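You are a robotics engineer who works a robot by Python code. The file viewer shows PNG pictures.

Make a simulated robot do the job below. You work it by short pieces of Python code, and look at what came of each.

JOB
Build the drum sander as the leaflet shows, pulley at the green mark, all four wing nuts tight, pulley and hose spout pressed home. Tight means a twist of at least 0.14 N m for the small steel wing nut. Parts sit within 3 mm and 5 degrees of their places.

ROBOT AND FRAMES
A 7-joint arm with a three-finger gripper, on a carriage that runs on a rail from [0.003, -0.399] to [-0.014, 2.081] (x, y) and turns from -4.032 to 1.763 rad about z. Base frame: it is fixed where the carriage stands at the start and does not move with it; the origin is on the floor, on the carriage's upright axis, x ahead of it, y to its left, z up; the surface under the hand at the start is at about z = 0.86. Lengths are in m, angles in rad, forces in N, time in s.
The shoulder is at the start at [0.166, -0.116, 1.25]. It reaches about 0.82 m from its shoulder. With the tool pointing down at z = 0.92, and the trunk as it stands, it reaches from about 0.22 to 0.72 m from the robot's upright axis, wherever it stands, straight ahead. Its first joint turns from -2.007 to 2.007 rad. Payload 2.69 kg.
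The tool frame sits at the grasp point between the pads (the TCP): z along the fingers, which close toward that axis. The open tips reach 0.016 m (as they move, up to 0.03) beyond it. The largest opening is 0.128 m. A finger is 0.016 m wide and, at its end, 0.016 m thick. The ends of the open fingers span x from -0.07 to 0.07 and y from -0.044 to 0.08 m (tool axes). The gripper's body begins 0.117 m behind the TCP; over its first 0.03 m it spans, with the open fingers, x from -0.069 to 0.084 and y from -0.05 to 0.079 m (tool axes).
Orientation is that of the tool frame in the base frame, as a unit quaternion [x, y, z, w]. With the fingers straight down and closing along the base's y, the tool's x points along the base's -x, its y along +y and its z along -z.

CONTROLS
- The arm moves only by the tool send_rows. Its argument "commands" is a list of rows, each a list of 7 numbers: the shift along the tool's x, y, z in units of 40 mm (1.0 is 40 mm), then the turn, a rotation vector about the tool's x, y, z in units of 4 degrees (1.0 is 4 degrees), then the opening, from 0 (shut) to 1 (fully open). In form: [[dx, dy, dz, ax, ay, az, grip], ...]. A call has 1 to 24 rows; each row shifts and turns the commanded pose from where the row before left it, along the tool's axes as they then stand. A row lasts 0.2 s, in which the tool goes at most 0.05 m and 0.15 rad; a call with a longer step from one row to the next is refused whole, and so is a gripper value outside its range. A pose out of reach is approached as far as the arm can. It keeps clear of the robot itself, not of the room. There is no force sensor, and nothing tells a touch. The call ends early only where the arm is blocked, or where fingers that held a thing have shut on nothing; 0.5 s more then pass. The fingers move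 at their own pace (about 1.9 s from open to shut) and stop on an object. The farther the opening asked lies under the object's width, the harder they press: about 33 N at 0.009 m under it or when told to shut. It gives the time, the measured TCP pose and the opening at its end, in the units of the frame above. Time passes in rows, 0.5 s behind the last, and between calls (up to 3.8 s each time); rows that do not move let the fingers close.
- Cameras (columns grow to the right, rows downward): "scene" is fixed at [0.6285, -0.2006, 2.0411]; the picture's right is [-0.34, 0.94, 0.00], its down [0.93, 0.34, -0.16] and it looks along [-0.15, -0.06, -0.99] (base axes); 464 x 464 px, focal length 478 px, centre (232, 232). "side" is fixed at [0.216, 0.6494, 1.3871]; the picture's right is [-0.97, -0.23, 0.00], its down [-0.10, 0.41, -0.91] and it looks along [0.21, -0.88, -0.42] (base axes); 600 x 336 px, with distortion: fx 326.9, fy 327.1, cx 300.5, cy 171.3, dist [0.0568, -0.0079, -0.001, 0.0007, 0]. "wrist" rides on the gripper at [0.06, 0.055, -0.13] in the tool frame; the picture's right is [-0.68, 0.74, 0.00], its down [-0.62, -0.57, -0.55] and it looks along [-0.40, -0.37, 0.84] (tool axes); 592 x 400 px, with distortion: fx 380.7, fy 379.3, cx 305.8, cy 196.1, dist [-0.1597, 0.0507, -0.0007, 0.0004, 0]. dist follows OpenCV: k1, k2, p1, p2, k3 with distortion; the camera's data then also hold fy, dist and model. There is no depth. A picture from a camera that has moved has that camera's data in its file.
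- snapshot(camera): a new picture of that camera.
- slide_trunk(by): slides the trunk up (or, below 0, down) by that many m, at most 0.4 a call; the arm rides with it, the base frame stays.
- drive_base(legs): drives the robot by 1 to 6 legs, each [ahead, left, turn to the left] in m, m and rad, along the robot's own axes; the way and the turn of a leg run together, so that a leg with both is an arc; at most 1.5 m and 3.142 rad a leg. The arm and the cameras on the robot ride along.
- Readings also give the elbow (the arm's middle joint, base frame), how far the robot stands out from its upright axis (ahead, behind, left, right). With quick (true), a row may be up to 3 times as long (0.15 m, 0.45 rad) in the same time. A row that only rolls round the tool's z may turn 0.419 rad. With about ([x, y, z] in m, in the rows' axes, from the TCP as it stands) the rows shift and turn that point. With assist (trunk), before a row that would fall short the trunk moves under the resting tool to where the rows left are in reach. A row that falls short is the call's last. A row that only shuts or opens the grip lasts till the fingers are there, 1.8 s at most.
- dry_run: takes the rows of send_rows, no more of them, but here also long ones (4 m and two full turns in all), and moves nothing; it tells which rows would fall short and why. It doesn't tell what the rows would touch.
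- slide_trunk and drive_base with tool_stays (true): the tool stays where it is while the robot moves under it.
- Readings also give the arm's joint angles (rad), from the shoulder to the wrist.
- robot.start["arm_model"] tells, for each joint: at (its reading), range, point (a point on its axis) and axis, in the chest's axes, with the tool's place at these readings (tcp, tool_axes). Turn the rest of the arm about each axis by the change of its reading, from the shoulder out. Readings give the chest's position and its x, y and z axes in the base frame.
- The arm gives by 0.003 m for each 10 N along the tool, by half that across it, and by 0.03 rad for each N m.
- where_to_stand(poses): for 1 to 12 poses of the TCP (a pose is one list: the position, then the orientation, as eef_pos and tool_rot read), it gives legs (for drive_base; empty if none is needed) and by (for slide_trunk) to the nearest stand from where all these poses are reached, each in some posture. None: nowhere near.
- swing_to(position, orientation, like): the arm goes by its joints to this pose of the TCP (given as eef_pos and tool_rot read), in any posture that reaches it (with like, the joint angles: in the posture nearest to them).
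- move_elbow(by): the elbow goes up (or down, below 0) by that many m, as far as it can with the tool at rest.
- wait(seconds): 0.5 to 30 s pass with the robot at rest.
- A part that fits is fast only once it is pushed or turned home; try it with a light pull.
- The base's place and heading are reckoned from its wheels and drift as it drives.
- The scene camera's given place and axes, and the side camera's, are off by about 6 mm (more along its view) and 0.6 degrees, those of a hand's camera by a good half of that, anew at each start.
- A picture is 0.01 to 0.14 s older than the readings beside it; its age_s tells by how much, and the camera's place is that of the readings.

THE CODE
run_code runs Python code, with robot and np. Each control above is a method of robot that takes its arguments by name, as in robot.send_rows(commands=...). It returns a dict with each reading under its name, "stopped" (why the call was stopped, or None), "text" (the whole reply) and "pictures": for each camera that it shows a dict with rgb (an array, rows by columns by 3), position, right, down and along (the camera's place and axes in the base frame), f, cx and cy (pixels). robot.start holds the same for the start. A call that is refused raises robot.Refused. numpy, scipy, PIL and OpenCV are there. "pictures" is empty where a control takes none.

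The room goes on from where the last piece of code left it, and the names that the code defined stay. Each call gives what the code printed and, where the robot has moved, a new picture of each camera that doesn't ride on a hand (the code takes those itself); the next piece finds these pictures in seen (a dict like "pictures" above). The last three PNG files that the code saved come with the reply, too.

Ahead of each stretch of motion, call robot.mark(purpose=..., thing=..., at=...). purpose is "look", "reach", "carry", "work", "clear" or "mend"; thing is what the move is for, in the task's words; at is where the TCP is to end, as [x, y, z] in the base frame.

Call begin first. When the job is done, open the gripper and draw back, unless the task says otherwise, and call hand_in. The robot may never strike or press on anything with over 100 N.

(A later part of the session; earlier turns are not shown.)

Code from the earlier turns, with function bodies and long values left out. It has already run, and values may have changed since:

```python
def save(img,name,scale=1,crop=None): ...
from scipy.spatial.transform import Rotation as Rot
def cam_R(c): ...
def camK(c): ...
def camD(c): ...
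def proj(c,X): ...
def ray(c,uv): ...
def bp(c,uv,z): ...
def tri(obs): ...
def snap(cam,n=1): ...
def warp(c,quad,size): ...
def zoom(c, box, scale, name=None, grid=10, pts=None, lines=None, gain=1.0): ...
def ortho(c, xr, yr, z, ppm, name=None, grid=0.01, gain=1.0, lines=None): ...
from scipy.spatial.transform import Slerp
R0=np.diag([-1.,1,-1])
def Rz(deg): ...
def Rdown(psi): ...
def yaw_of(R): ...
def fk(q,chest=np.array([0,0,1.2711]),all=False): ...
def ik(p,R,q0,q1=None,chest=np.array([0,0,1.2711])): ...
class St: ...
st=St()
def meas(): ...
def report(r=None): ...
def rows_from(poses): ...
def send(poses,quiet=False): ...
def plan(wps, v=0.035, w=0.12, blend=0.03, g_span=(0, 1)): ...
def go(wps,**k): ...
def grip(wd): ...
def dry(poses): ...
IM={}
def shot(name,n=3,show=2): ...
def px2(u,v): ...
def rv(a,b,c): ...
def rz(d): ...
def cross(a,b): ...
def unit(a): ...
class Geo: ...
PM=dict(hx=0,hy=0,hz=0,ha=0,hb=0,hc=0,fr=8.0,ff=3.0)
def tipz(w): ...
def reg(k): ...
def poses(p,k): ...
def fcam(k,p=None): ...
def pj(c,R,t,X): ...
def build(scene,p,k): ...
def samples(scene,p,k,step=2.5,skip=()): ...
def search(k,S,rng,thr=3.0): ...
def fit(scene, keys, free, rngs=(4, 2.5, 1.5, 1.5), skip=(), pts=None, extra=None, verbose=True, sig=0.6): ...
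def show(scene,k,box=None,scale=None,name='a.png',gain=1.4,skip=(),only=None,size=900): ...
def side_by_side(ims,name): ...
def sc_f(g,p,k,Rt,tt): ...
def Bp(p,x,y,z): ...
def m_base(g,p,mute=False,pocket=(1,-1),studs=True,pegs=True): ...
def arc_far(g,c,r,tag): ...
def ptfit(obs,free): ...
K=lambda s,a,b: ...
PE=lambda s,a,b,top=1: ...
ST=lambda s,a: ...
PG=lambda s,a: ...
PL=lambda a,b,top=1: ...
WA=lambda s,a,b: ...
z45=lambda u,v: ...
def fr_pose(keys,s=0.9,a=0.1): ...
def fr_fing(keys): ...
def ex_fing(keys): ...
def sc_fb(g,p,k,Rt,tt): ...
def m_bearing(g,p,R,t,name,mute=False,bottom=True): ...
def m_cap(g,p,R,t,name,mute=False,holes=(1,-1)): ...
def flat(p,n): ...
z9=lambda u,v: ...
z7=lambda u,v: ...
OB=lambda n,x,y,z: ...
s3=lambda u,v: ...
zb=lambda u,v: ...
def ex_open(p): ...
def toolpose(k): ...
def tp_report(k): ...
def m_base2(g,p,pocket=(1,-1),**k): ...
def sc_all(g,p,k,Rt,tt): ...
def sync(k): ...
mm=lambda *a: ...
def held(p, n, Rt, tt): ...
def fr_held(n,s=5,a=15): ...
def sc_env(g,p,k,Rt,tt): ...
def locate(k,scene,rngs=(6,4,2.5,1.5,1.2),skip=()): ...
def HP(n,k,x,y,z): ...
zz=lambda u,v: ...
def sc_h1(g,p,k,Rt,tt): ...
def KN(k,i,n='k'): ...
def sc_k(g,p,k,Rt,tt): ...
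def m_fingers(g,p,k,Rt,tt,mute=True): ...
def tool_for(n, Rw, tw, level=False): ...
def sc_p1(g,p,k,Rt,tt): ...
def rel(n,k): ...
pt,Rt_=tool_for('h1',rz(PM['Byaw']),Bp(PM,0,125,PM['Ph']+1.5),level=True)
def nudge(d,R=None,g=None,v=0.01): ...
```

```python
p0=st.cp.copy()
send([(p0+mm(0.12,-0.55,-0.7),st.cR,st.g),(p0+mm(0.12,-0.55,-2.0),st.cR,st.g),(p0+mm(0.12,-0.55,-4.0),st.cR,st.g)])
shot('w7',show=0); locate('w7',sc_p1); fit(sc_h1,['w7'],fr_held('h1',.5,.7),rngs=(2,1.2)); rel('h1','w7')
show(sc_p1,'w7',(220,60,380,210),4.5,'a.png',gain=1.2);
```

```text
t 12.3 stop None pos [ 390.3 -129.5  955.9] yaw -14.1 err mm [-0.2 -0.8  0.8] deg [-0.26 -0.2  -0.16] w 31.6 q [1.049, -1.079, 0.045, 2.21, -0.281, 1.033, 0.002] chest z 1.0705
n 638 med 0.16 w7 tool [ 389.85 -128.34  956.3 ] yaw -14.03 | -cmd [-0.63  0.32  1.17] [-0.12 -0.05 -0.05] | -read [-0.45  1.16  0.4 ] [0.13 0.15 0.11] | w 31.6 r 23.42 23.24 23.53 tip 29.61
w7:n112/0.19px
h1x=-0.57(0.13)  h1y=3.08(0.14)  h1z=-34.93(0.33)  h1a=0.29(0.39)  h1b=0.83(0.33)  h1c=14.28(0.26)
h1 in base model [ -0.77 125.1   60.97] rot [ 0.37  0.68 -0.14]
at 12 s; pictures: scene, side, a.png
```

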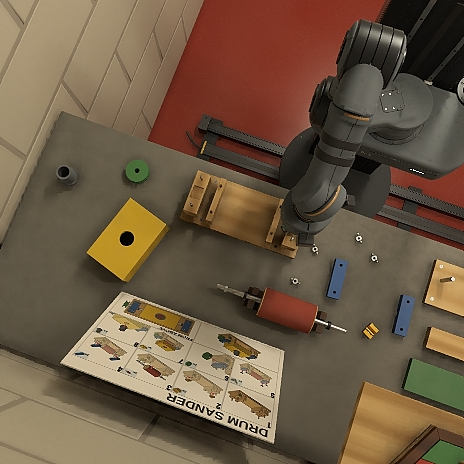

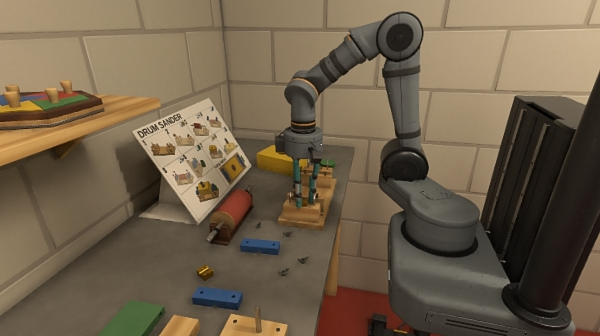

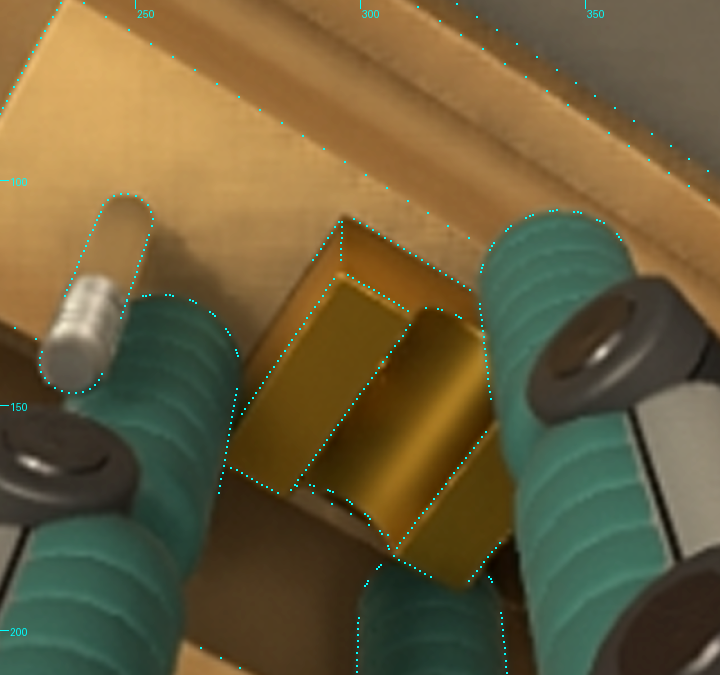

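```python
p0=st.cp.copy()
send([(p0+mm(0.25,0,-1.7),st.cR,st.g),(p0+mm(0.35,0,-3.3),st.cR,st.g)])
shot('w8',show=0); locate('w8',sc_p1,skip=('h1.bot',)); fit(sc_h1,['w8'],fr_held('h1',.5,.7),rngs=(2,1.2),skip=('h1.bot',)); rel('h1','w8')
show(sc_p1,'w8',(220,60,380,210),4.5,'a.png',gain=1.2);
```

```text
t 13.0 stop None pos [ 390.4 -128.6  953.7] yaw -14.4 err mm [-0.4  0.1  1.9] deg [-0.33  0.16 -0.38] w 31.1 q [1.047, -1.077, 0.054, 2.213, -0.278, 1.023, 0.009] chest z 1.0705
n 577 med 0.18 w8 tool [ 389.72 -127.54  953.3 ] yaw -14.22 | -cmd [-1.11  1.11  1.46] [-0.12  0.1  -0.24] | -read [-0.68  1.06 -0.4 ] [ 0.21 -0.06  0.14] | w 31.1 r 23.25 23.09 23.26 tip 29.66
w8:n83/0.22px
h1x=-0.03(0.22)  h1y=2.82(0.19)  h1z=-34.82(0.39)  h1a=0.47(0.49)  h1b=1.42(0.52)  h1c=15.49(0.32)
h1 in base model [ -0.52 125.51  58.07] rot [0.71 1.35 0.88]
at 13 s; pictures: scene, side, a.png
```

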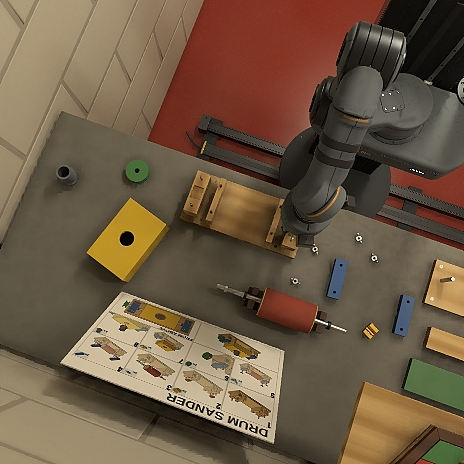

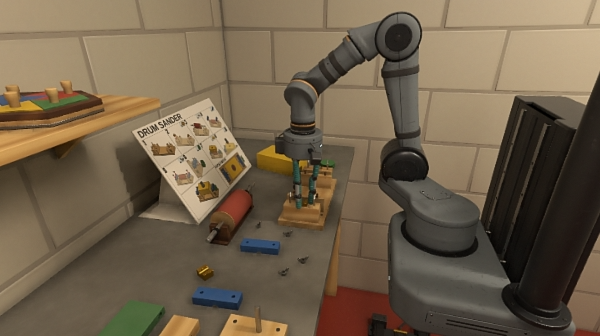

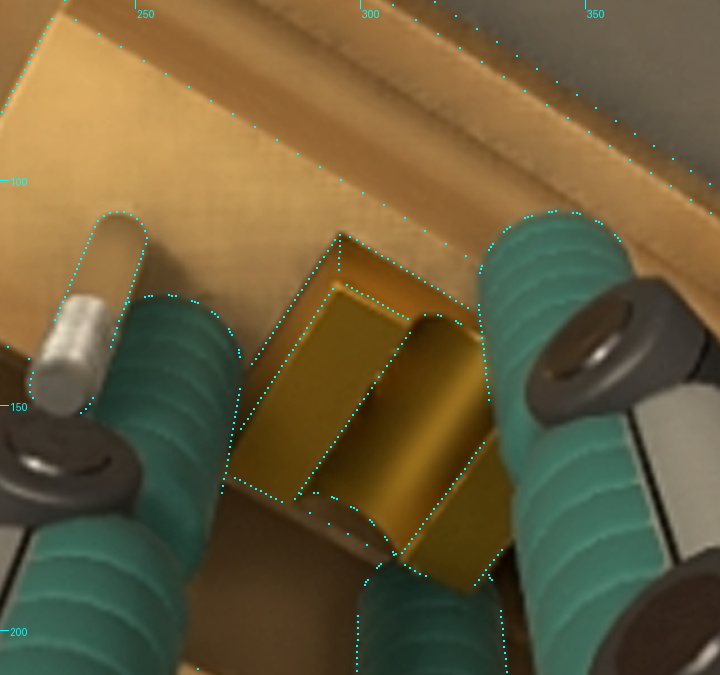

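```python
print('shelf corner',tri([(fcam('S'),s3(1090,1146)),(fcam('D'),np.array([399,246])/2.5-.3)]))
robot.mark(purpose='clear',thing='first brass bearing',at=[0.39,-0.128,1.0])
sync('w8'); grip(0.0365)
shot('w9',show=0)
Rg=Rdown(PM['b2yaw']+13); pg=np.array([PM['b2x'],PM['b2y'],922])-(Rg@R0)@np.array([.25,2.9,0])
go([(st.cp+mm(0,0,50),None,None)],v=0.025)
shot('w10',show=0); 
PM.update(p1x=0,p1y=125,p1z=57,p1a=0,p1b=0,p1c=0)
def onbase(p,n): return rz(p['Byaw'])@rv(p[n+'a'],p[n+'b'],0)@rz(p[n+'c']),Bp(p,p[n+'x'],p[n+'y'],p[n+'z'])
def sc_a(g,p,k,Rt,tt): m_fingers(g,p,k,Rt,tt,False); m_base(g,p); m_bearing(g,p,*onbase(p,'p1'),'p1',bottom=False)
locate('w9',sc_a); locate('w10',sc_a); fit(sc_a,['w9','w10'],fr_held('p1',2,3),rngs=(2.5,1.5,1.2))
show(sc_a,'w10',(150,0,440,260),3,'a.png',gain=1.2);
```

```text
shelf corner (array([ 661.19361978,   40.41204018, 1237.26048565]), [array([-0.1, -0.4]), array([-0.3, -0. ])])
sync by [-1.11  1.11  1.46]
t 13.7 stop None pos [ 391.6 -128.9  952.5] yaw -13.8 err mm [ 1.9 -1.4 -0.8] deg [-0.21  0.14  0.2 ] w 36.4 q [1.044, -1.077, 0.058, 2.208, -0.279, 1.025, 0.002] chest z 1.0705
t 14.9 stop None pos [ 391.2 -129.1 1003.9] yaw -13.8 err mm [ 1.5 -1.6  0.6] deg [-0.11  0.01  0.2 ] w 36.4 q [1.025, -1.047, -0.033, 2.077, -0.363, 1.293, -0.098] chest z 1.0705
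n 677 med 0.21 w9 tool [ 391.37 -127.15  953.36] yaw -13.76 | -cmd [1.66 0.39 0.06] [-0.19  0.08  0.22] | -read [-0.23  1.75  0.86] [ 0.03 -0.06  0.02] | w 36.4 r 26.10 25.97 25.92 tip 29.95
n 653 med 0.15 w10 tool [ 390.51 -128.11 1004.41] yaw -13.71 | -cmd [ 0.79 -0.56  1.11] [-0.07 -0.05  0.27] | -read [-0.69  0.99  0.51] [ 0.05 -0.06  0.07] | w 36.4 r 26.25 26.23 26.45 tip 29.85
w9:n679/0.19px w10:n651/0.14px
p1x=0.36(0.26)  p1y=125.03(0.25)  p1z=56.84(0.46)  p1a=-0.56(0.57)  p1b=-0.52(0.69)  p1c=1.28(0.21)
at 15 s; pictures: scene, side, a.png
```

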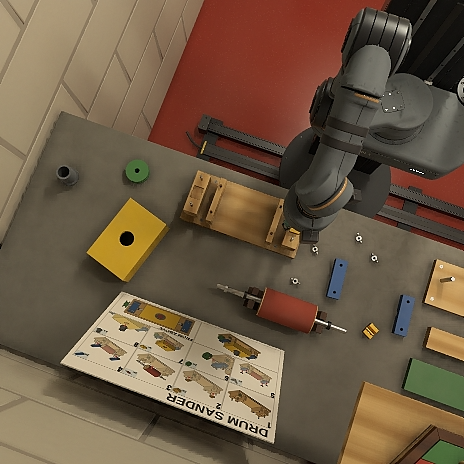

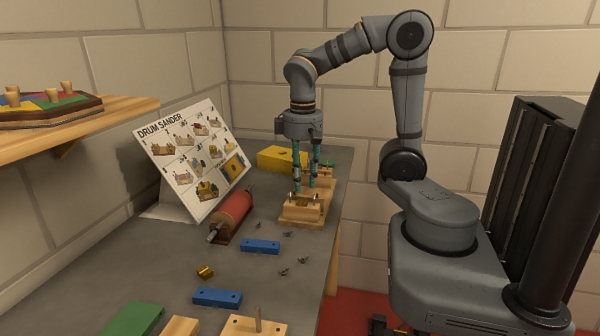

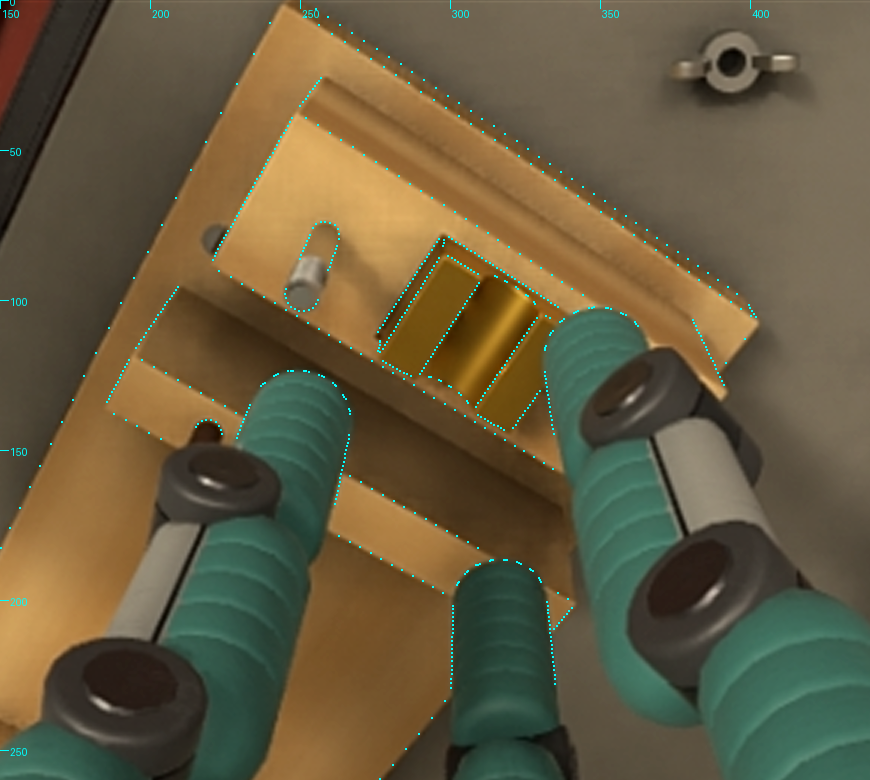

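```python
robot.mark(purpose='reach',thing='second brass bearing',at=list(mm(pg[0],pg[1],895)))
go([(mm(pg[0]-12,pg[1]-8,990),Rg,0.047),(mm(pg),Rg,0.047)],blend=0.04)
shot('w11'); reg('w11')
st.last=robot.wait(seconds=1.0); report()
shot('w12',show=0); reg('w12')
print(IM['w11']['position'],IM['w12']['position'])
```

```text
t 17.6 stop None pos [557.7 126.6 920.7] yaw -14.5 err mm [ 1.3 -0.7 -1.3] deg [-0.47 -0.05  0.24] w 47.7 q [0.469, -0.981, 0.595, 1.503, -0.347, 1.23, 0.428] chest z 1.0705
t 18.6 stop None pos [557.3 126.5 921. ] yaw -14.5 err mm [ 0.9 -0.8 -1. ] deg [-0.34  0.04  0.24] w 47.7 q [0.471, -0.983, 0.593, 1.506, -0.346, 1.227, 0.428] chest z 1.0705
[0.5136 0.196  1.0496] [0.5131 0.1947 1.0494]
at 19 s; pictures: scene, side, w_w11.png
```

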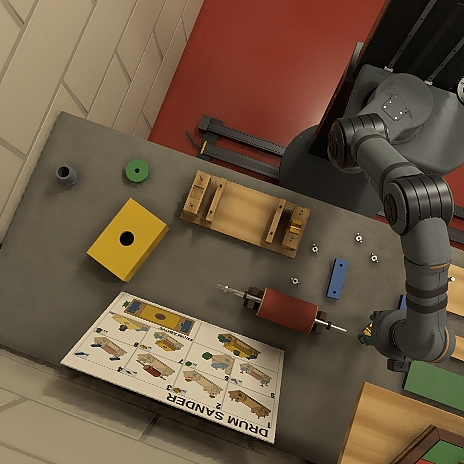

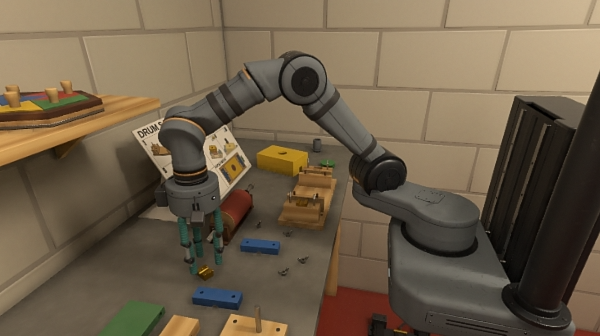

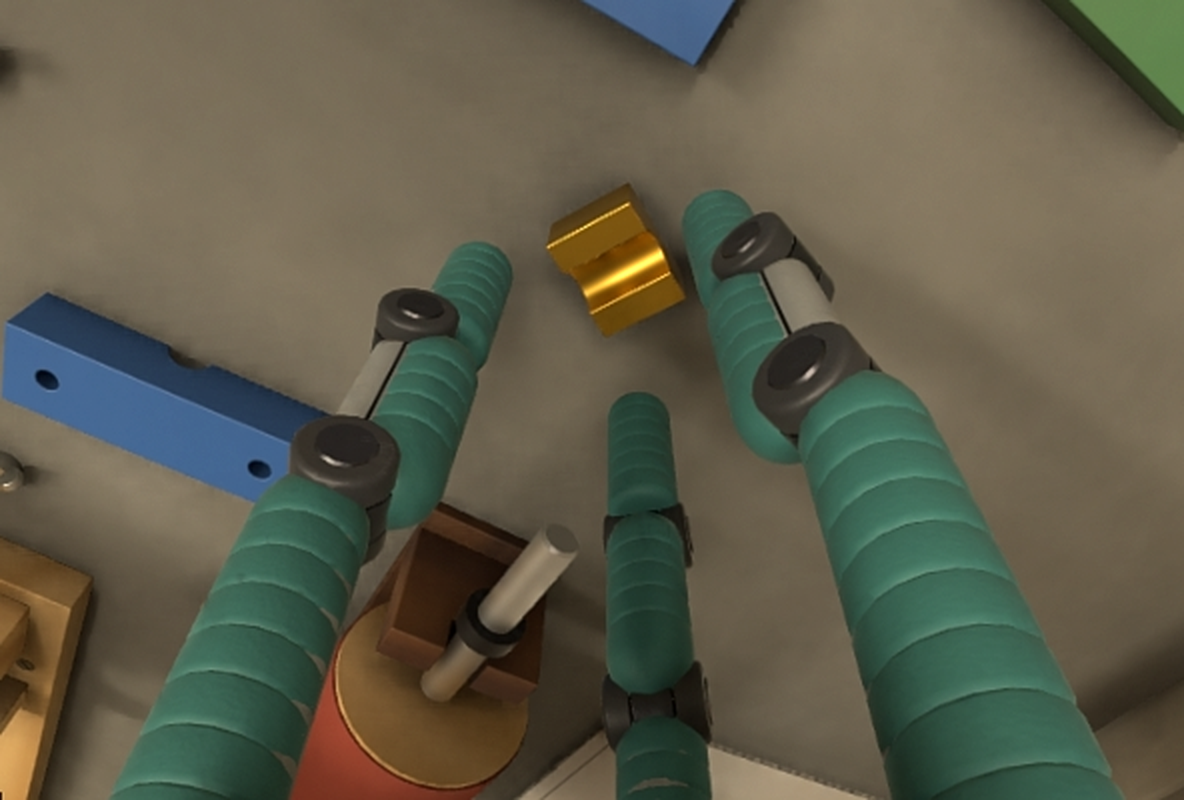

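```python
def sc_b2(g,p,k,Rt,tt):
    sc_env(g,p,k,Rt,tt); m_bearing(g,p,*flat(p,'b2'),'b2')
for k in ('w11','w12'): locate(k,sc_b2)
kk=['w11','w12']
fit(sc_b2,kk,{**fr_pose(kk,1.2,.15),'b2x':2,'b2y':2,'b2yaw':3,'c2x':.7,'c2y':.7},rngs=(2,1.5,1.2))
for k in kk: tp_report(k)
show(sc_b2,'w12',only=['b2'],size=500);
```

```text
n 524 med 0.16 w11 tool [557.12 128.58 921.79] yaw -14.45 | -cmd [ 0.67  1.24 -0.21] [-0.29  0.17  0.27] | -read [-0.58  1.98  1.09] [0.18 0.23 0.03] | w 47.7 r 31.73 31.78 31.85 tip 29.97
n 524 med 0.17 w12 tool [556.95 128.49 922.38] yaw -14.45 | -cmd [0.5  1.16 0.38] [-0.18  0.05  0.27] | -read [-0.35  1.99  1.38] [0.16 0.   0.03] | w 47.7 r 31.74 31.79 31.85 tip 29.97
w11:n524/0.14px w12:n524/0.15px
w11.x=-0.11(0.16)  w11.y=-0.20(0.16)  w11.z=-1.30(0.24)  w11.a=-0.02(0.06)  w11.b=0.06(0.08)  w11.c=0.03(0.03)  w12.x=-0.05(0.16)  w12.y=0.97(0.16)  w12.z=-0.58(0.24)  w12.a=0.10(0.06)  w12.b=0.03(0.08)  w12.c=-0.04(0.03)  b2x=557.28(0.15)  b2y=129.99(0.11)  b2yaw=-27.48(0.17)  c2x=494.43(0.18)  c2y=194.02(0.15)
w11 tool [557.04 128.36 921.47] yaw -14.44 | -cmd [ 0.6   1.03 -0.53] [-0.32  0.18  0.28] | -read [-0.66  1.76  0.77] [0.15 0.24 0.04] | w 47.7 r 31.73 31.78 31.85 tip 29.97
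w12 tool [556.88 128.29 922.06] yaw -14.44 | -cmd [0.43 0.95 0.06] [-0.21  0.06  0.28] | -read [-0.42  1.79  1.06] [0.14 0.01 0.04] | w 47.7 r 31.74 31.79 31.85 tip 29.97
at 19 s; pictures: a.png
```

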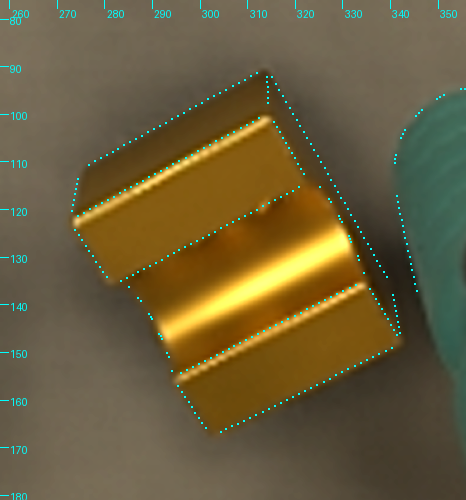

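```python
sync('w12')
pg=np.array([PM['b2x'],PM['b2y'],PM['zt']+34.6])-(Rg@R0)@np.array([.25,2.9,0])
send(plan([(mm(pg),Rg,None)],v=0.02)+[(mm(pg),Rg,0.0275/0.128)])
shot('w13',show=0); locate('w13',sc_env)
PM.update(h2x=.25,h2y=2.9,h2z=-35,h2a=0,h2b=0,h2c=-14)
def sc_h2(g,p,k,Rt,tt): m_fingers(g,p,k,Rt,tt,True); m_bearing(g,p,*held(p,'h2',Rt,tt),'h2')
fit(sc_h2,['w13'],{**fr_held('h2',1.5,1.5),'h2c':5},rngs=(5,3,2,1.2))
show(sc_h2,'w13',size=600);
```

```text
sync by [0.43 0.95 0.06]
t 20.3 stop None pos [555.7 125.6 894.8] yaw -14.4 err mm [-0.6 -1.6 -0.2] deg [-0.34  0.04  0.36] w 32.0 q [0.494, -1.009, 0.637, 1.545, -0.312, 1.126, 0.466] chest z 1.0705
n 340 med 0.18 w13 tool [555.79 127.19 895.35] yaw -14.38 | -cmd [-0.51 -0.06  0.35] [-0.23  0.07  0.34] | -read [0.09 1.59 0.55] [ 0.11  0.02 -0.02] | w 32.0 r 23.61 23.68 23.68 tip 29.55
w13:n120/0.12px
h2x=0.59(0.16)  h2y=2.99(0.22)  h2z=-35.05(0.42)  h2a=1.16(0.55)  h2b=-0.06(0.33)  h2c=-13.25(0.27)
at 20 s; pictures: scene, side, a.png
```

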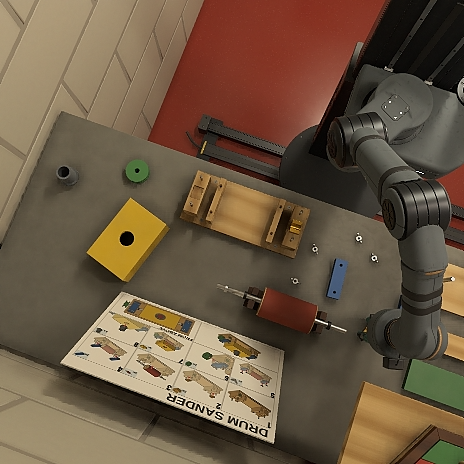

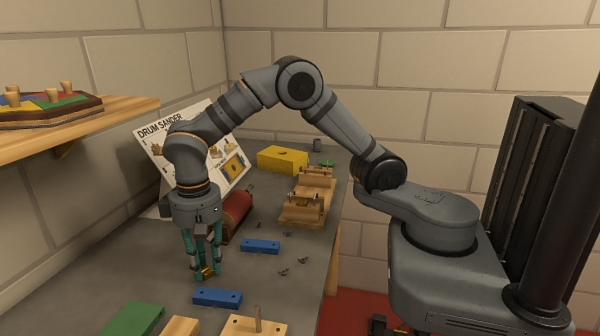

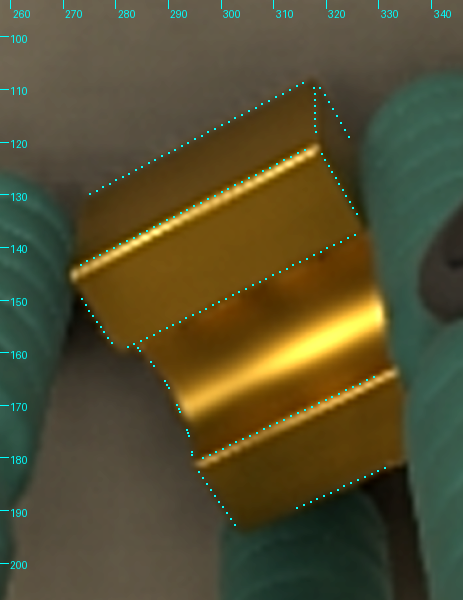

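```python
pt,Rt_=tool_for('h2',rz(PM['Byaw']),Bp(PM,0,-125,PM['Ph']+7),level=True)
robot.mark(purpose='carry',thing='second brass bearing',at=list(mm(pt-[0,0,12])))
def soft(pl,k=2):
    # a slower last stretch, against overshoot
    if len(pl)<2: return pl
    (pa,Ra,ga),(pb,Rb,gb)=pl[-2],pl[-1]
    return pl[:-1]+[(pa+(pb-pa)*f,Rb,gb) for f in ((.65,.92,1) if k==2 else (.75,1))]
send(soft(plan([(mm(545,108,995),Rdown(-12),None),(mm(pt[0],pt[1],1010),Rt_,None),(mm(pt),Rt_,None)],v=0.04,blend=0.03)))
shot('w14')
def sc_p2(g,p,k,Rt,tt): m_fingers(g,p,k,Rt,tt,False); m_base(g,p); m_bearing(g,p,*held(p,'h2',Rt,tt),'h2')
locate('w14',sc_p2); fit(sc_h2,['w13','w14'],{**fr_held('h2',.5,.7),'h2a':(0.2,.4),'h2b':(0,.4)},rngs=(2,1.2)); rel('h2','w14');
```

```text
t 24.8 stop None pos [ 393.6 -380.6  964.4] yaw 13.9 err mm [ 0.9 -2.2 -0.1] deg [-0.31 -0.27  0.25] w 32.0 q [1.307, -0.642, 0.412, 1.632, -0.36, 1.286, -1.262] chest z 1.07
n 481 med 0.20 w14 tool [ 393.97 -380.03  964.59] yaw 13.82 | -cmd [ 1.31 -1.61  0.13] [-0.26 -0.14  0.18] | -read [0.37 0.57 0.19] [ 0.05  0.13 -0.08] | w 32.0 r 23.57 23.57 23.67 tip 29.65
w13:n120/0.15px w14:n121/0.24px
h2x=0.47(0.10)  h2y=2.99(0.12)  h2z=-34.86(0.26)  h2a=0.45(0.30)  h2b=0.16(0.21)  h2c=-13.70(0.19)
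h2 in base model [   1.25 -126.81   69.31] rot [ 0.14  0.13 -0.27]
at 25 s; pictures: scene, side, w_w14.png
```

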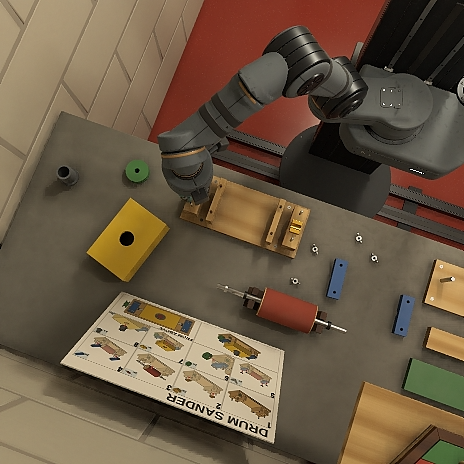

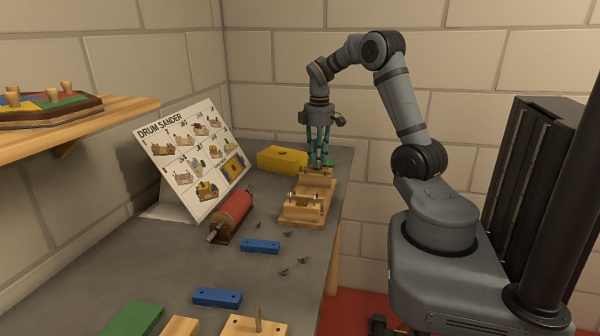

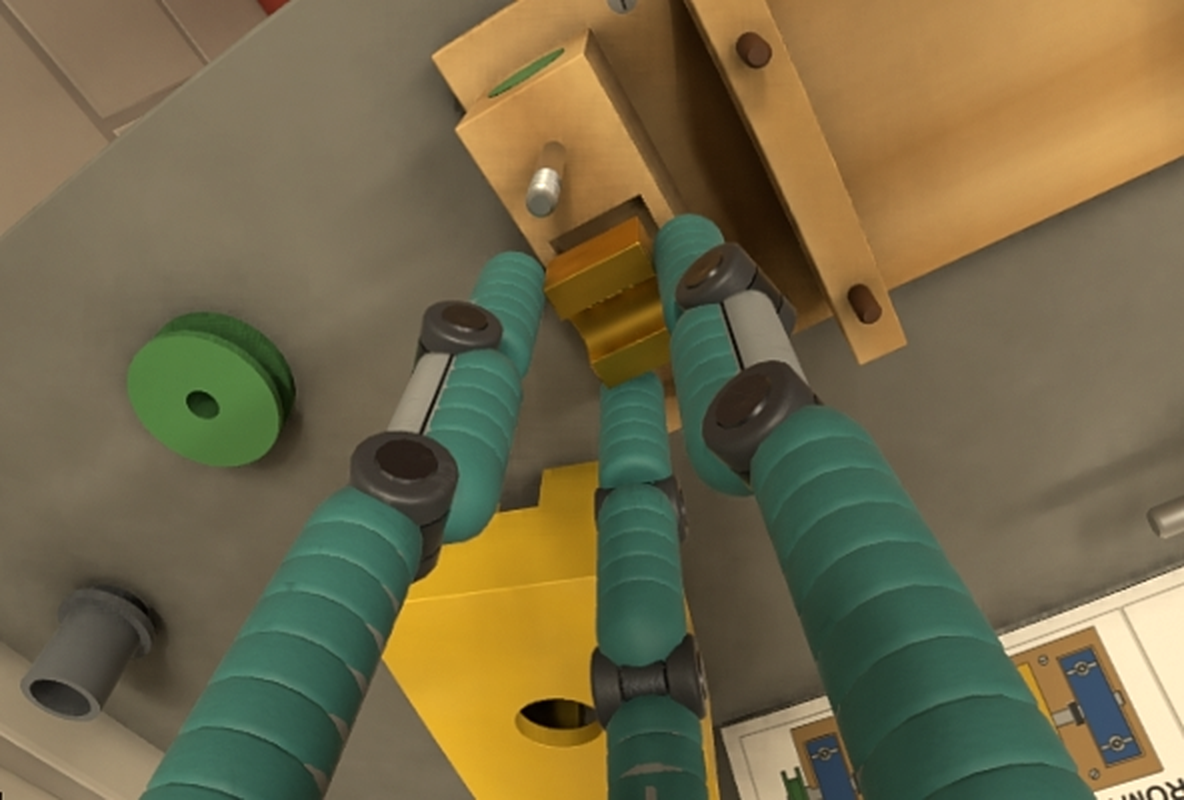

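```python
sync('w14')
def creep(d,n=3,R=None,g=None):
    p0=st.cp.copy(); R=st.cR if R is None else R; sl=Slerp([0,1],Rot.from_matrix([st.cR,R])); g=st.g if g is None else g/0.128
    fs={1:[1],2:[.7,1],3:[.5,.88,1]}.get(n) or list(1-(1-np.arange(1,n+1)/n)**1.5)
    return send([(p0+mm(d)*f,sl(f).as_matrix(),g) for f in fs])
creep([-1.15,1.6,-5.3],R=Rz(.2)@st.cR)
shot('w15',show=0); locate('w15',sc_p2); fit(sc_h2,['w14','w15'],{**fr_held('h2',.5,.7),'h2z':(-34.95,.3),'h2a':(0.2,.4),'h2b':(0,.4)},rngs=(2,1.2)); rel('h2','w15')
show(sc_p2,'w15',(200,10,460,210),4,'a.png',gain=1.2);
```

```text
sync by [ 1.31 -1.61  0.13]
t 25.5 stop None pos [ 392.1 -379.9  959.7] yaw 13.9 err mm [-0.7 -1.5  0.4] deg [-0.33 -0.16  0.05] w 32.0 q [1.312, -0.649, 0.412, 1.656, -0.351, 1.257, -1.25] chest z 1.07
n 480 med 0.19 w15 tool [ 391.91 -378.51  959.18] yaw 13.76 | -cmd [-0.91 -0.08 -0.1 ] [-0.29 -0.02 -0.08] | -read [-0.19  1.39 -0.52] [ 0.03  0.13 -0.14] | w 32.0 r 23.58 23.51 23.62 tip 29.60
w14:n120/0.18px w15:n118/0.16px
h2x=0.51(0.09)  h2y=2.93(0.10)  h2z=-34.97(0.21)  h2a=0.38(0.29)  h2b=0.01(0.21)  h2c=-14.12(0.19)
h2 in base model [  -0.82 -125.34   63.8 ] rot [ 0.07  0.08 -0.76]
at 26 s; pictures: scene, side, a.png
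```

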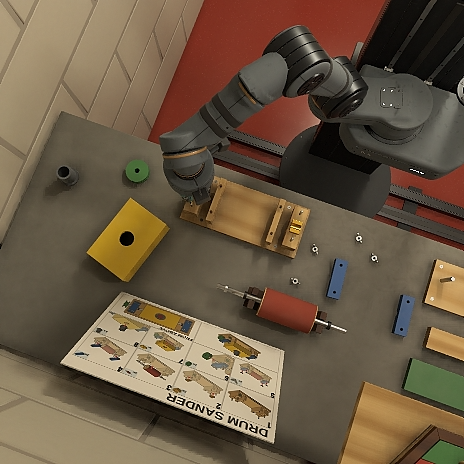

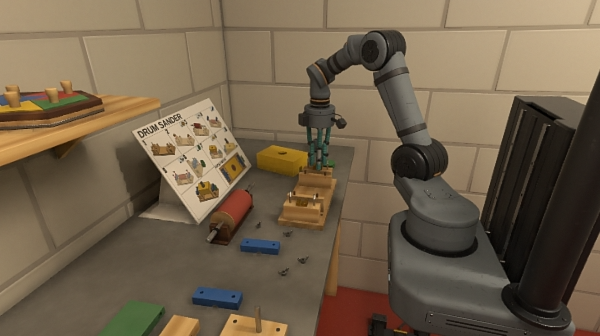

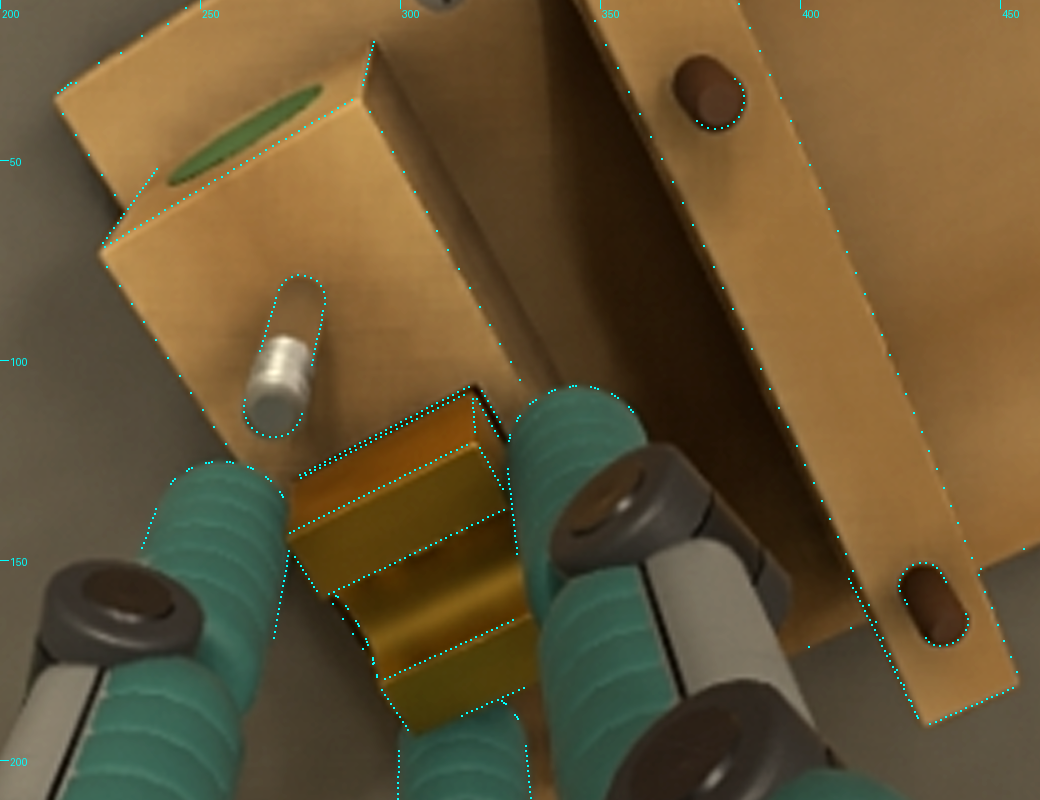

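```python
p0=st.cp.copy(); R_=Rz(.8)@st.cR
send([(p0+mm(0.7,0.25,-0.6),R_,st.g),(p0+mm(0.75,0.25,-1.8),R_,st.g),(p0+mm(0.8,0.25,-3.6),R_,st.g),(p0+mm(0.8,0.25,-5.5),R_,st.g)])
shot('w16',show=0); locate('w16',sc_p2,skip=('h2.bot',)); fit(sc_h2,['w16'],fr_held('h2',.5,.7),rngs=(2,1.2),skip=('h2.bot',)); rel('h2','w16')
show(sc_p2,'w16',(220,60,380,210),4.5,'a.png',gain=1.2);
```

```text
t 26.7 stop None pos [ 392.7 -379.4  955.6] yaw 14.8 err mm [-0.9 -1.2  1.8] deg [-0.43 -0.29  0.18] w 31.5 q [1.311, -0.654, 0.415, 1.663, -0.349, 1.243, -1.257] chest z 1.0701
n 430 med 0.22 w16 tool [ 392.82 -378.14  956.84] yaw 14.82 | -cmd [-0.8   0.04  3.05] [-0.45 -0.05  0.18] | -read [0.12 1.26 1.24] [-0.02  0.23  0.  ] | w 31.5 r 23.67 23.60 23.75 tip 29.57
w16:n57/0.23px
h2x=0.82(0.22)  h2y=2.63(0.21)  h2z=-34.85(0.40)  h2a=0.83(0.53)  h2b=0.18(0.62)  h2c=-14.18(0.36)
h2 in base model [   0.44 -125.29   61.57] rot [0.31 0.33 0.25]
at 27 s; pictures: scene, side, a.png
```

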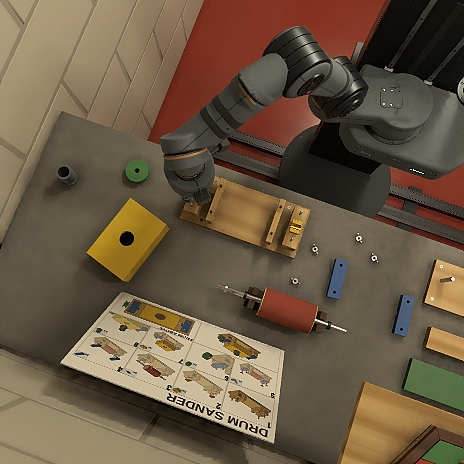

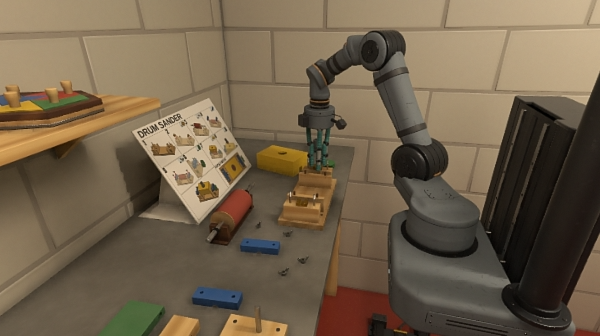

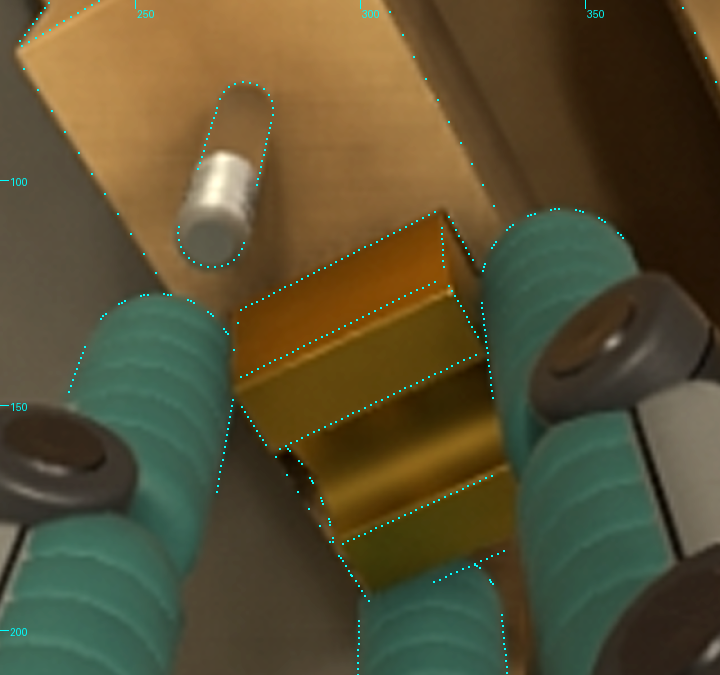

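```python
zz=lambda u,v:np.array([220+u/4.5,60+v/4.5]); k='w16'
ptfit([(k,HP('h2',k,-15,12,15),zz(452,288)),(k,HP('h2',k,-15,12,0),zz(445,209)),(k,HP('h2',k,-15,-12,15),zz(233,387)),(k,HP('h2',k,15,-12,15),zz(372,598)),(k,HP('h2',k,-6.35,-12,15),zz(272,456))],fr_held('h2',2,10))
fit(sc_h2,[k],fr_held('h2',2,10),rngs=(2,1.5,1.2)); R_,t_=rel('h2',k)
for x in (-15,15):
    for y in (-12,12): print(x,y,np.round(rz(PM['Byaw']).T@(R_@[x,y,0]+t_-Bp(PM,0,-125,PM['Ph'])),2))
side_by_side([show(sc_p2,k,(260,95,345,205),7,None,gain=1.4),zoom(IM[k],(260,95,345,205),7,gain=1.6)],'a.png')
```

```text
[0.3 0.9 0.8 0.1 0.7]
h2x=-0.5  h2y=3.6  h2z=-34.8  h2a=3.8  h2b=6.2  h2c=-15.4
w16:n119/0.21px
h2x=-1.19(0.18)  h2y=4.14(0.23)  h2z=-34.47(0.46)  h2a=5.31(0.56)  h2b=7.19(0.34)  h2c=-14.73(0.29)
h2 in base model [  -1.88 -124.33   61.94] rot [ 2.88  8.24 -0.33]
-15 -12 [-16.84 -11.28   1.48]
-15 12 [-16.61  12.69   2.67]
15 -12 [ 12.85 -11.34  -2.82]
15 12 [13.08 12.63 -1.63]
at 27 s; pictures: a.png
```

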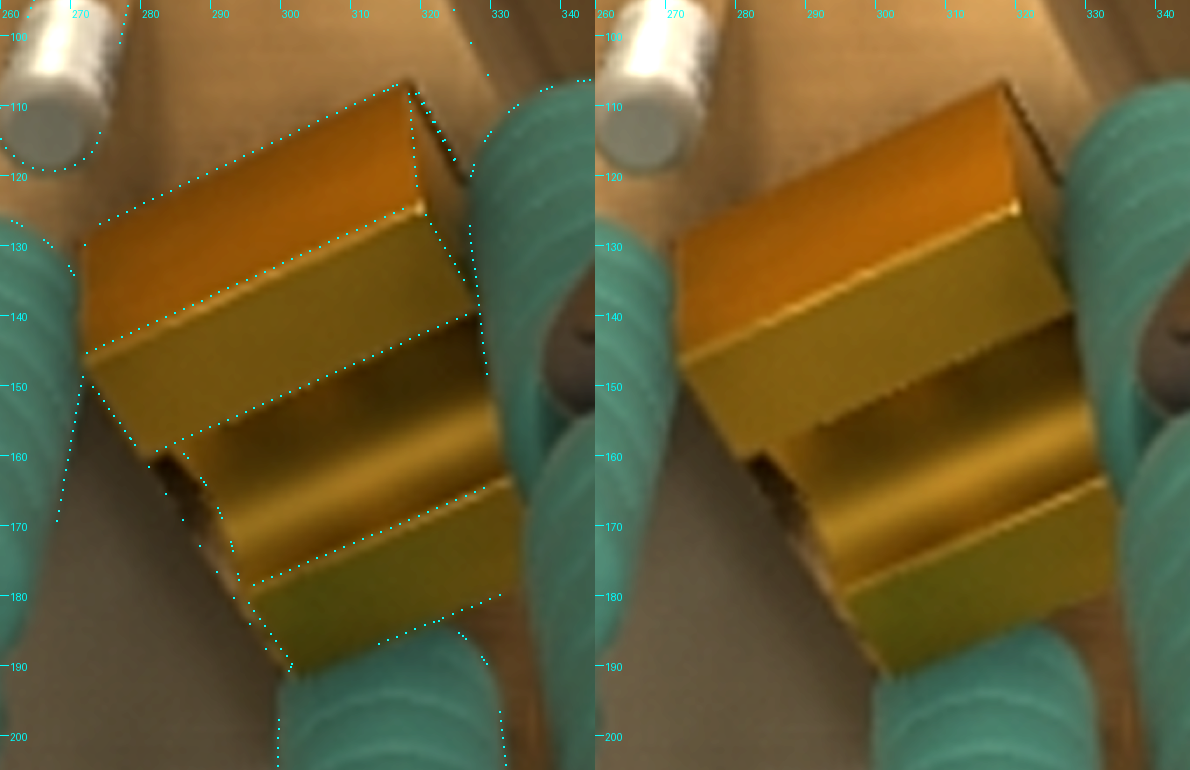

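```python
robot.mark(purpose='mend',thing='second brass bearing',at=[0.394,-0.378,0.953])
p0=st.cp.copy()
send([(p0+mm(0.6,0,1.8),st.cR,st.g),(p0+mm(1.3,0,1.8),st.cR,st.g),(p0+mm(1.3,0,0.8),st.cR,st.g),(p0+mm(1.2,0,0),st.cR,st.g)])
k='w17'; shot(k,show=0); locate(k,sc_p2,skip=('h2.',)); fit(sc_h2,[k],fr_held('h2',2,6),rngs=(3,2,1.2),skip=('h2.bot',)); rel('h2',k)
side_by_side([show(sc_p2,k,(260,95,345,205),7,None,gain=1.4),zoom(IM[k],(260,95,345,205),7,gain=1.6)],'a.png')
```

```text
t 27.6 stop None pos [ 392.8 -379.3  955.5] yaw 14.7 err mm [-2.  -1.1  1.7] deg [-0.44 -0.17  0.06] w 31.5 q [1.311, -0.653, 0.417, 1.66, -0.349, 1.244, -1.258] chest z 1.0701
n 357 med 0.18 w17 tool [ 392.83 -378.11  956.71] yaw 14.74 | -cmd [-1.99  0.07  2.93] [-0.4  -0.09  0.1 ] | -read [0.03 1.19 1.21] [0.04 0.08 0.04] | w 31.5 r 23.55 23.44 23.63 tip 29.58
w17:n92/0.22px
h2x=-1.20(0.50)  h2y=3.67(0.51)  h2z=-34.71(1.01)  h2a=4.41(0.76)  h2b=7.59(0.62)  h2c=-15.42(0.35)
h2 in base model [  -1.74 -124.72   61.58] rot [ 1.92  8.37 -1.09]
at 28 s; pictures: scene, side, a.png
```

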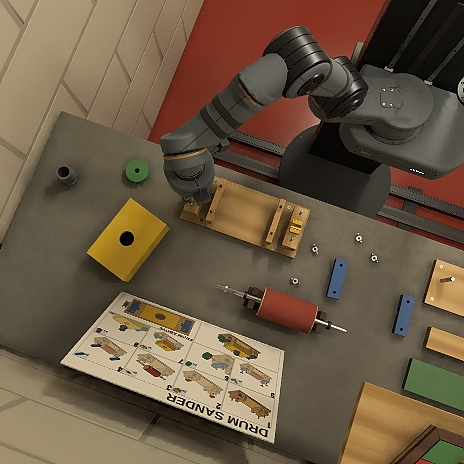

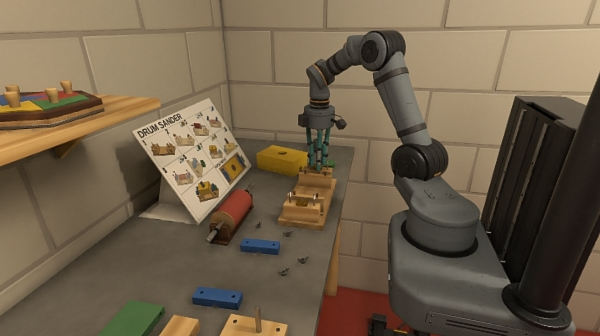

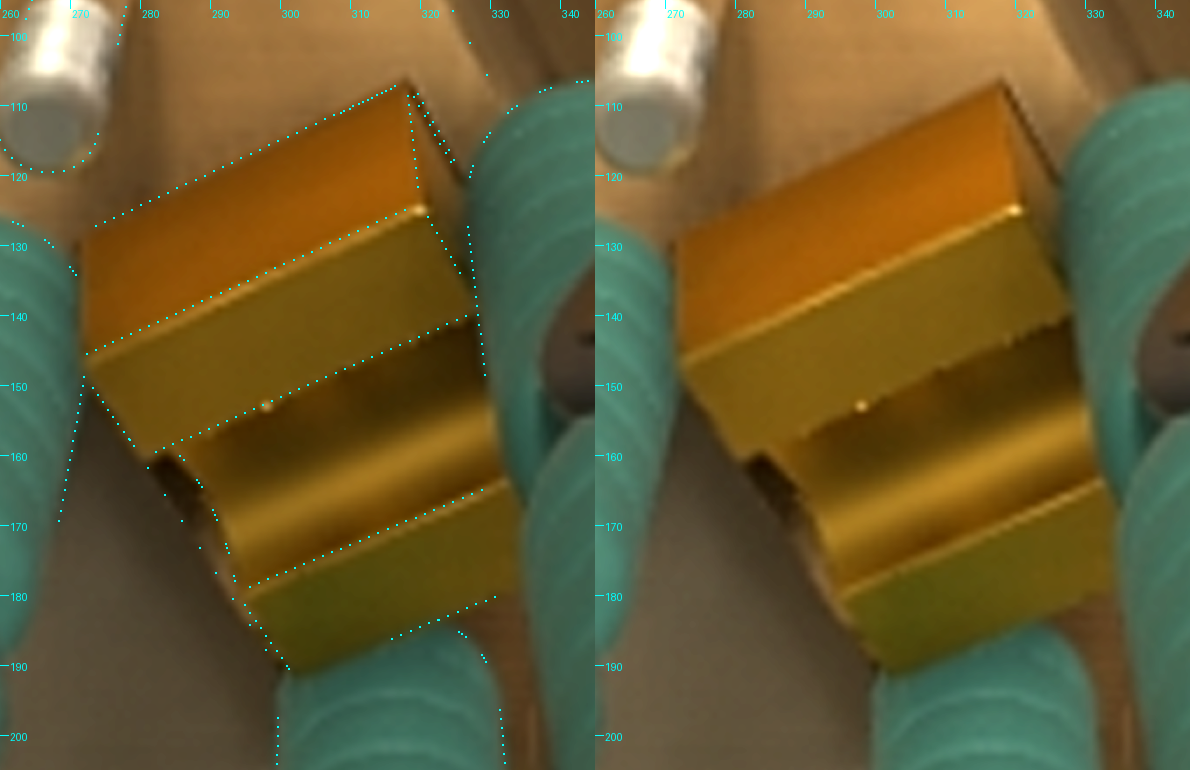

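```python
creep([0,0,4.2],n=2)
k='w18'; shot(k,show=0); locate(k,sc_p2,skip=('h2.',)); fit(sc_h2,[k],fr_held('h2',1,6),rngs=(3,2,1.2)); R_,t_=rel('h2',k)
def corners(R_,t_):
  for x in (-15,15):
    for y in (-12,12): print(x,y,np.round(rz(PM['Byaw']).T@(R_@[x,y,0]+t_-Bp(PM,0,-125,PM['Ph'])),2))
corners(R_,t_)
side_by_side([show(sc_p2,k,(260,95,345,205),7,None,gain=1.4),zoom(IM[k],(260,95,345,205),7,gain=1.6)],'a.png')
```

```text
t 28.4 stop None pos [ 392.5 -378.6  956.5] yaw 14.6 err mm [-2.3 -0.4 -1.5] deg [-0.2  -0.26 -0.05] w 31.5 q [1.312, -0.651, 0.414, 1.662, -0.346, 1.25, -1.264] chest z 1.07
n 350 med 0.18 w18 tool [ 391.95 -378.14  957.5 ] yaw 14.69 | -cmd [-2.87  0.04 -0.49] [-0.25 -0.15  0.04] | -read [-0.55  0.46  1.  ] [-0.05  0.11  0.09] | w 31.5 r 23.54 23.47 23.59 tip 29.60
w18:n117/0.20px
h2x=-1.21(0.17)  h2y=3.18(0.20)  h2z=-34.99(0.42)  h2a=3.06(0.58)  h2b=7.88(0.35)  h2c=-15.78(0.35)
h2 in base model [  -2.48 -125.13   62.09] rot [ 0.67  8.26 -1.5 ]
-15 -12 [-17.64 -11.74   2.12]
-15 12 [-16.99  12.25   2.35]
15 -12 [ 12.04 -12.5   -2.19]
15 12 [12.69 11.49 -1.96]
at 28 s; pictures: scene, side, a.png
```

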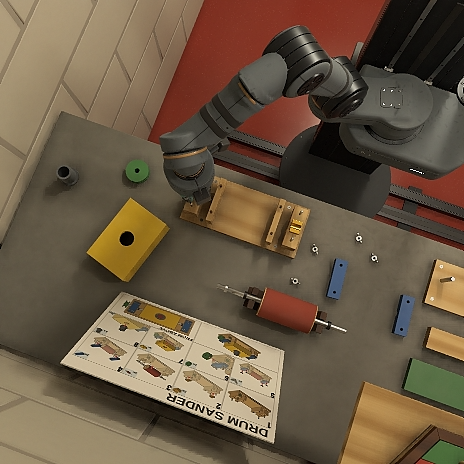

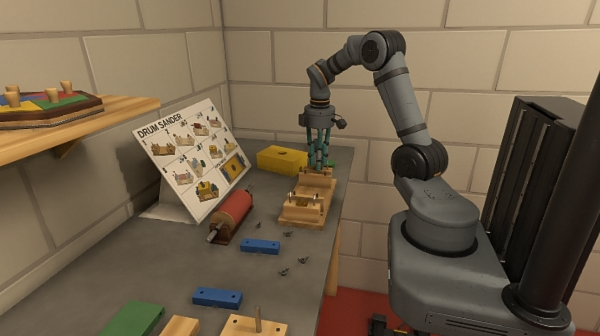

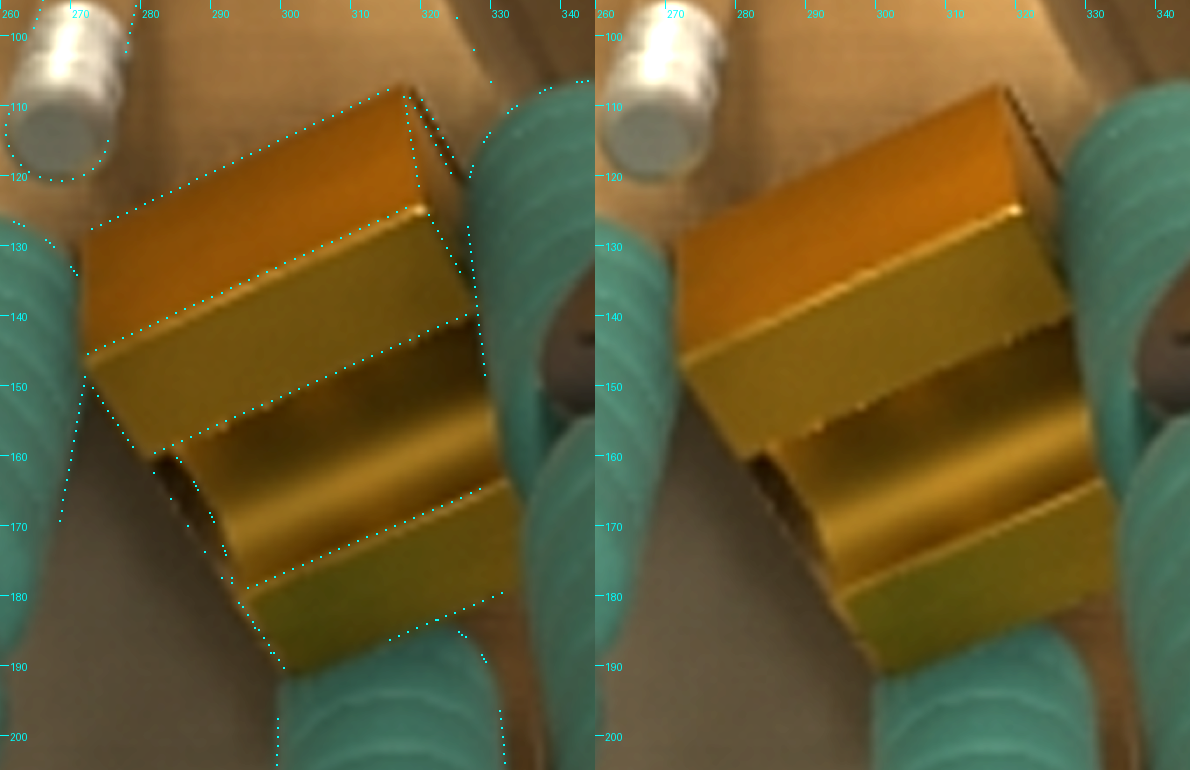

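```python
creep([1.6,0.1,0],n=2,R=Rz(.8)@st.cR)
k='w19'; shot(k,show=0); locate(k,sc_p2,skip=('h2.',)); fit(sc_h2,[k],{**fr_held('h2',1,6),'h2z':(-36.3,.2)},rngs=(3,2,1.2)); R_,t_=rel('h2',k)
corners(R_,t_)
side_by_side([show(sc_p2,k,(260,95,345,205),5,None,gain=1.4),zoom(IM[k],(260,95,345,205),5,gain=1.6)],'a.png')
```

```text
t 28.8 stop None pos [ 393.8 -378.4  956.3] yaw 15.3 err mm [-2.6 -0.3 -1.7] deg [-0.1  -0.13 -0.15] w 31.5 q [1.309, -0.651, 0.417, 1.656, -0.347, 1.251, -1.269] chest z 1.07
n 388 med 0.20 w19 tool [ 393.82 -377.66  957.32] yaw 15.21 | -cmd [-2.6   0.42 -0.66] [-0.26 -0.1  -0.24] | -read [0.02 0.74 1.02] [-0.17  0.03 -0.08] | w 31.5 r 23.55 23.43 23.64 tip 29.56
w19:n115/0.18px
h2x=-0.79(0.11)  h2y=3.06(0.15)  h2z=-36.19(0.18)  h2a=3.74(0.54)  h2b=7.82(0.37)  h2c=-15.33(0.29)
h2 in base model [  -0.22 -124.71   60.72] rot [ 1.31  8.43 -0.53]
-15 -12 [-15.19 -11.59   0.64]
-15 12 [-14.93  12.4    1.17]
15 -12 [ 14.49 -11.81  -3.76]
15 12 [14.75 12.18 -3.22]
at 29 s; pictures: scene, side, a.png
```

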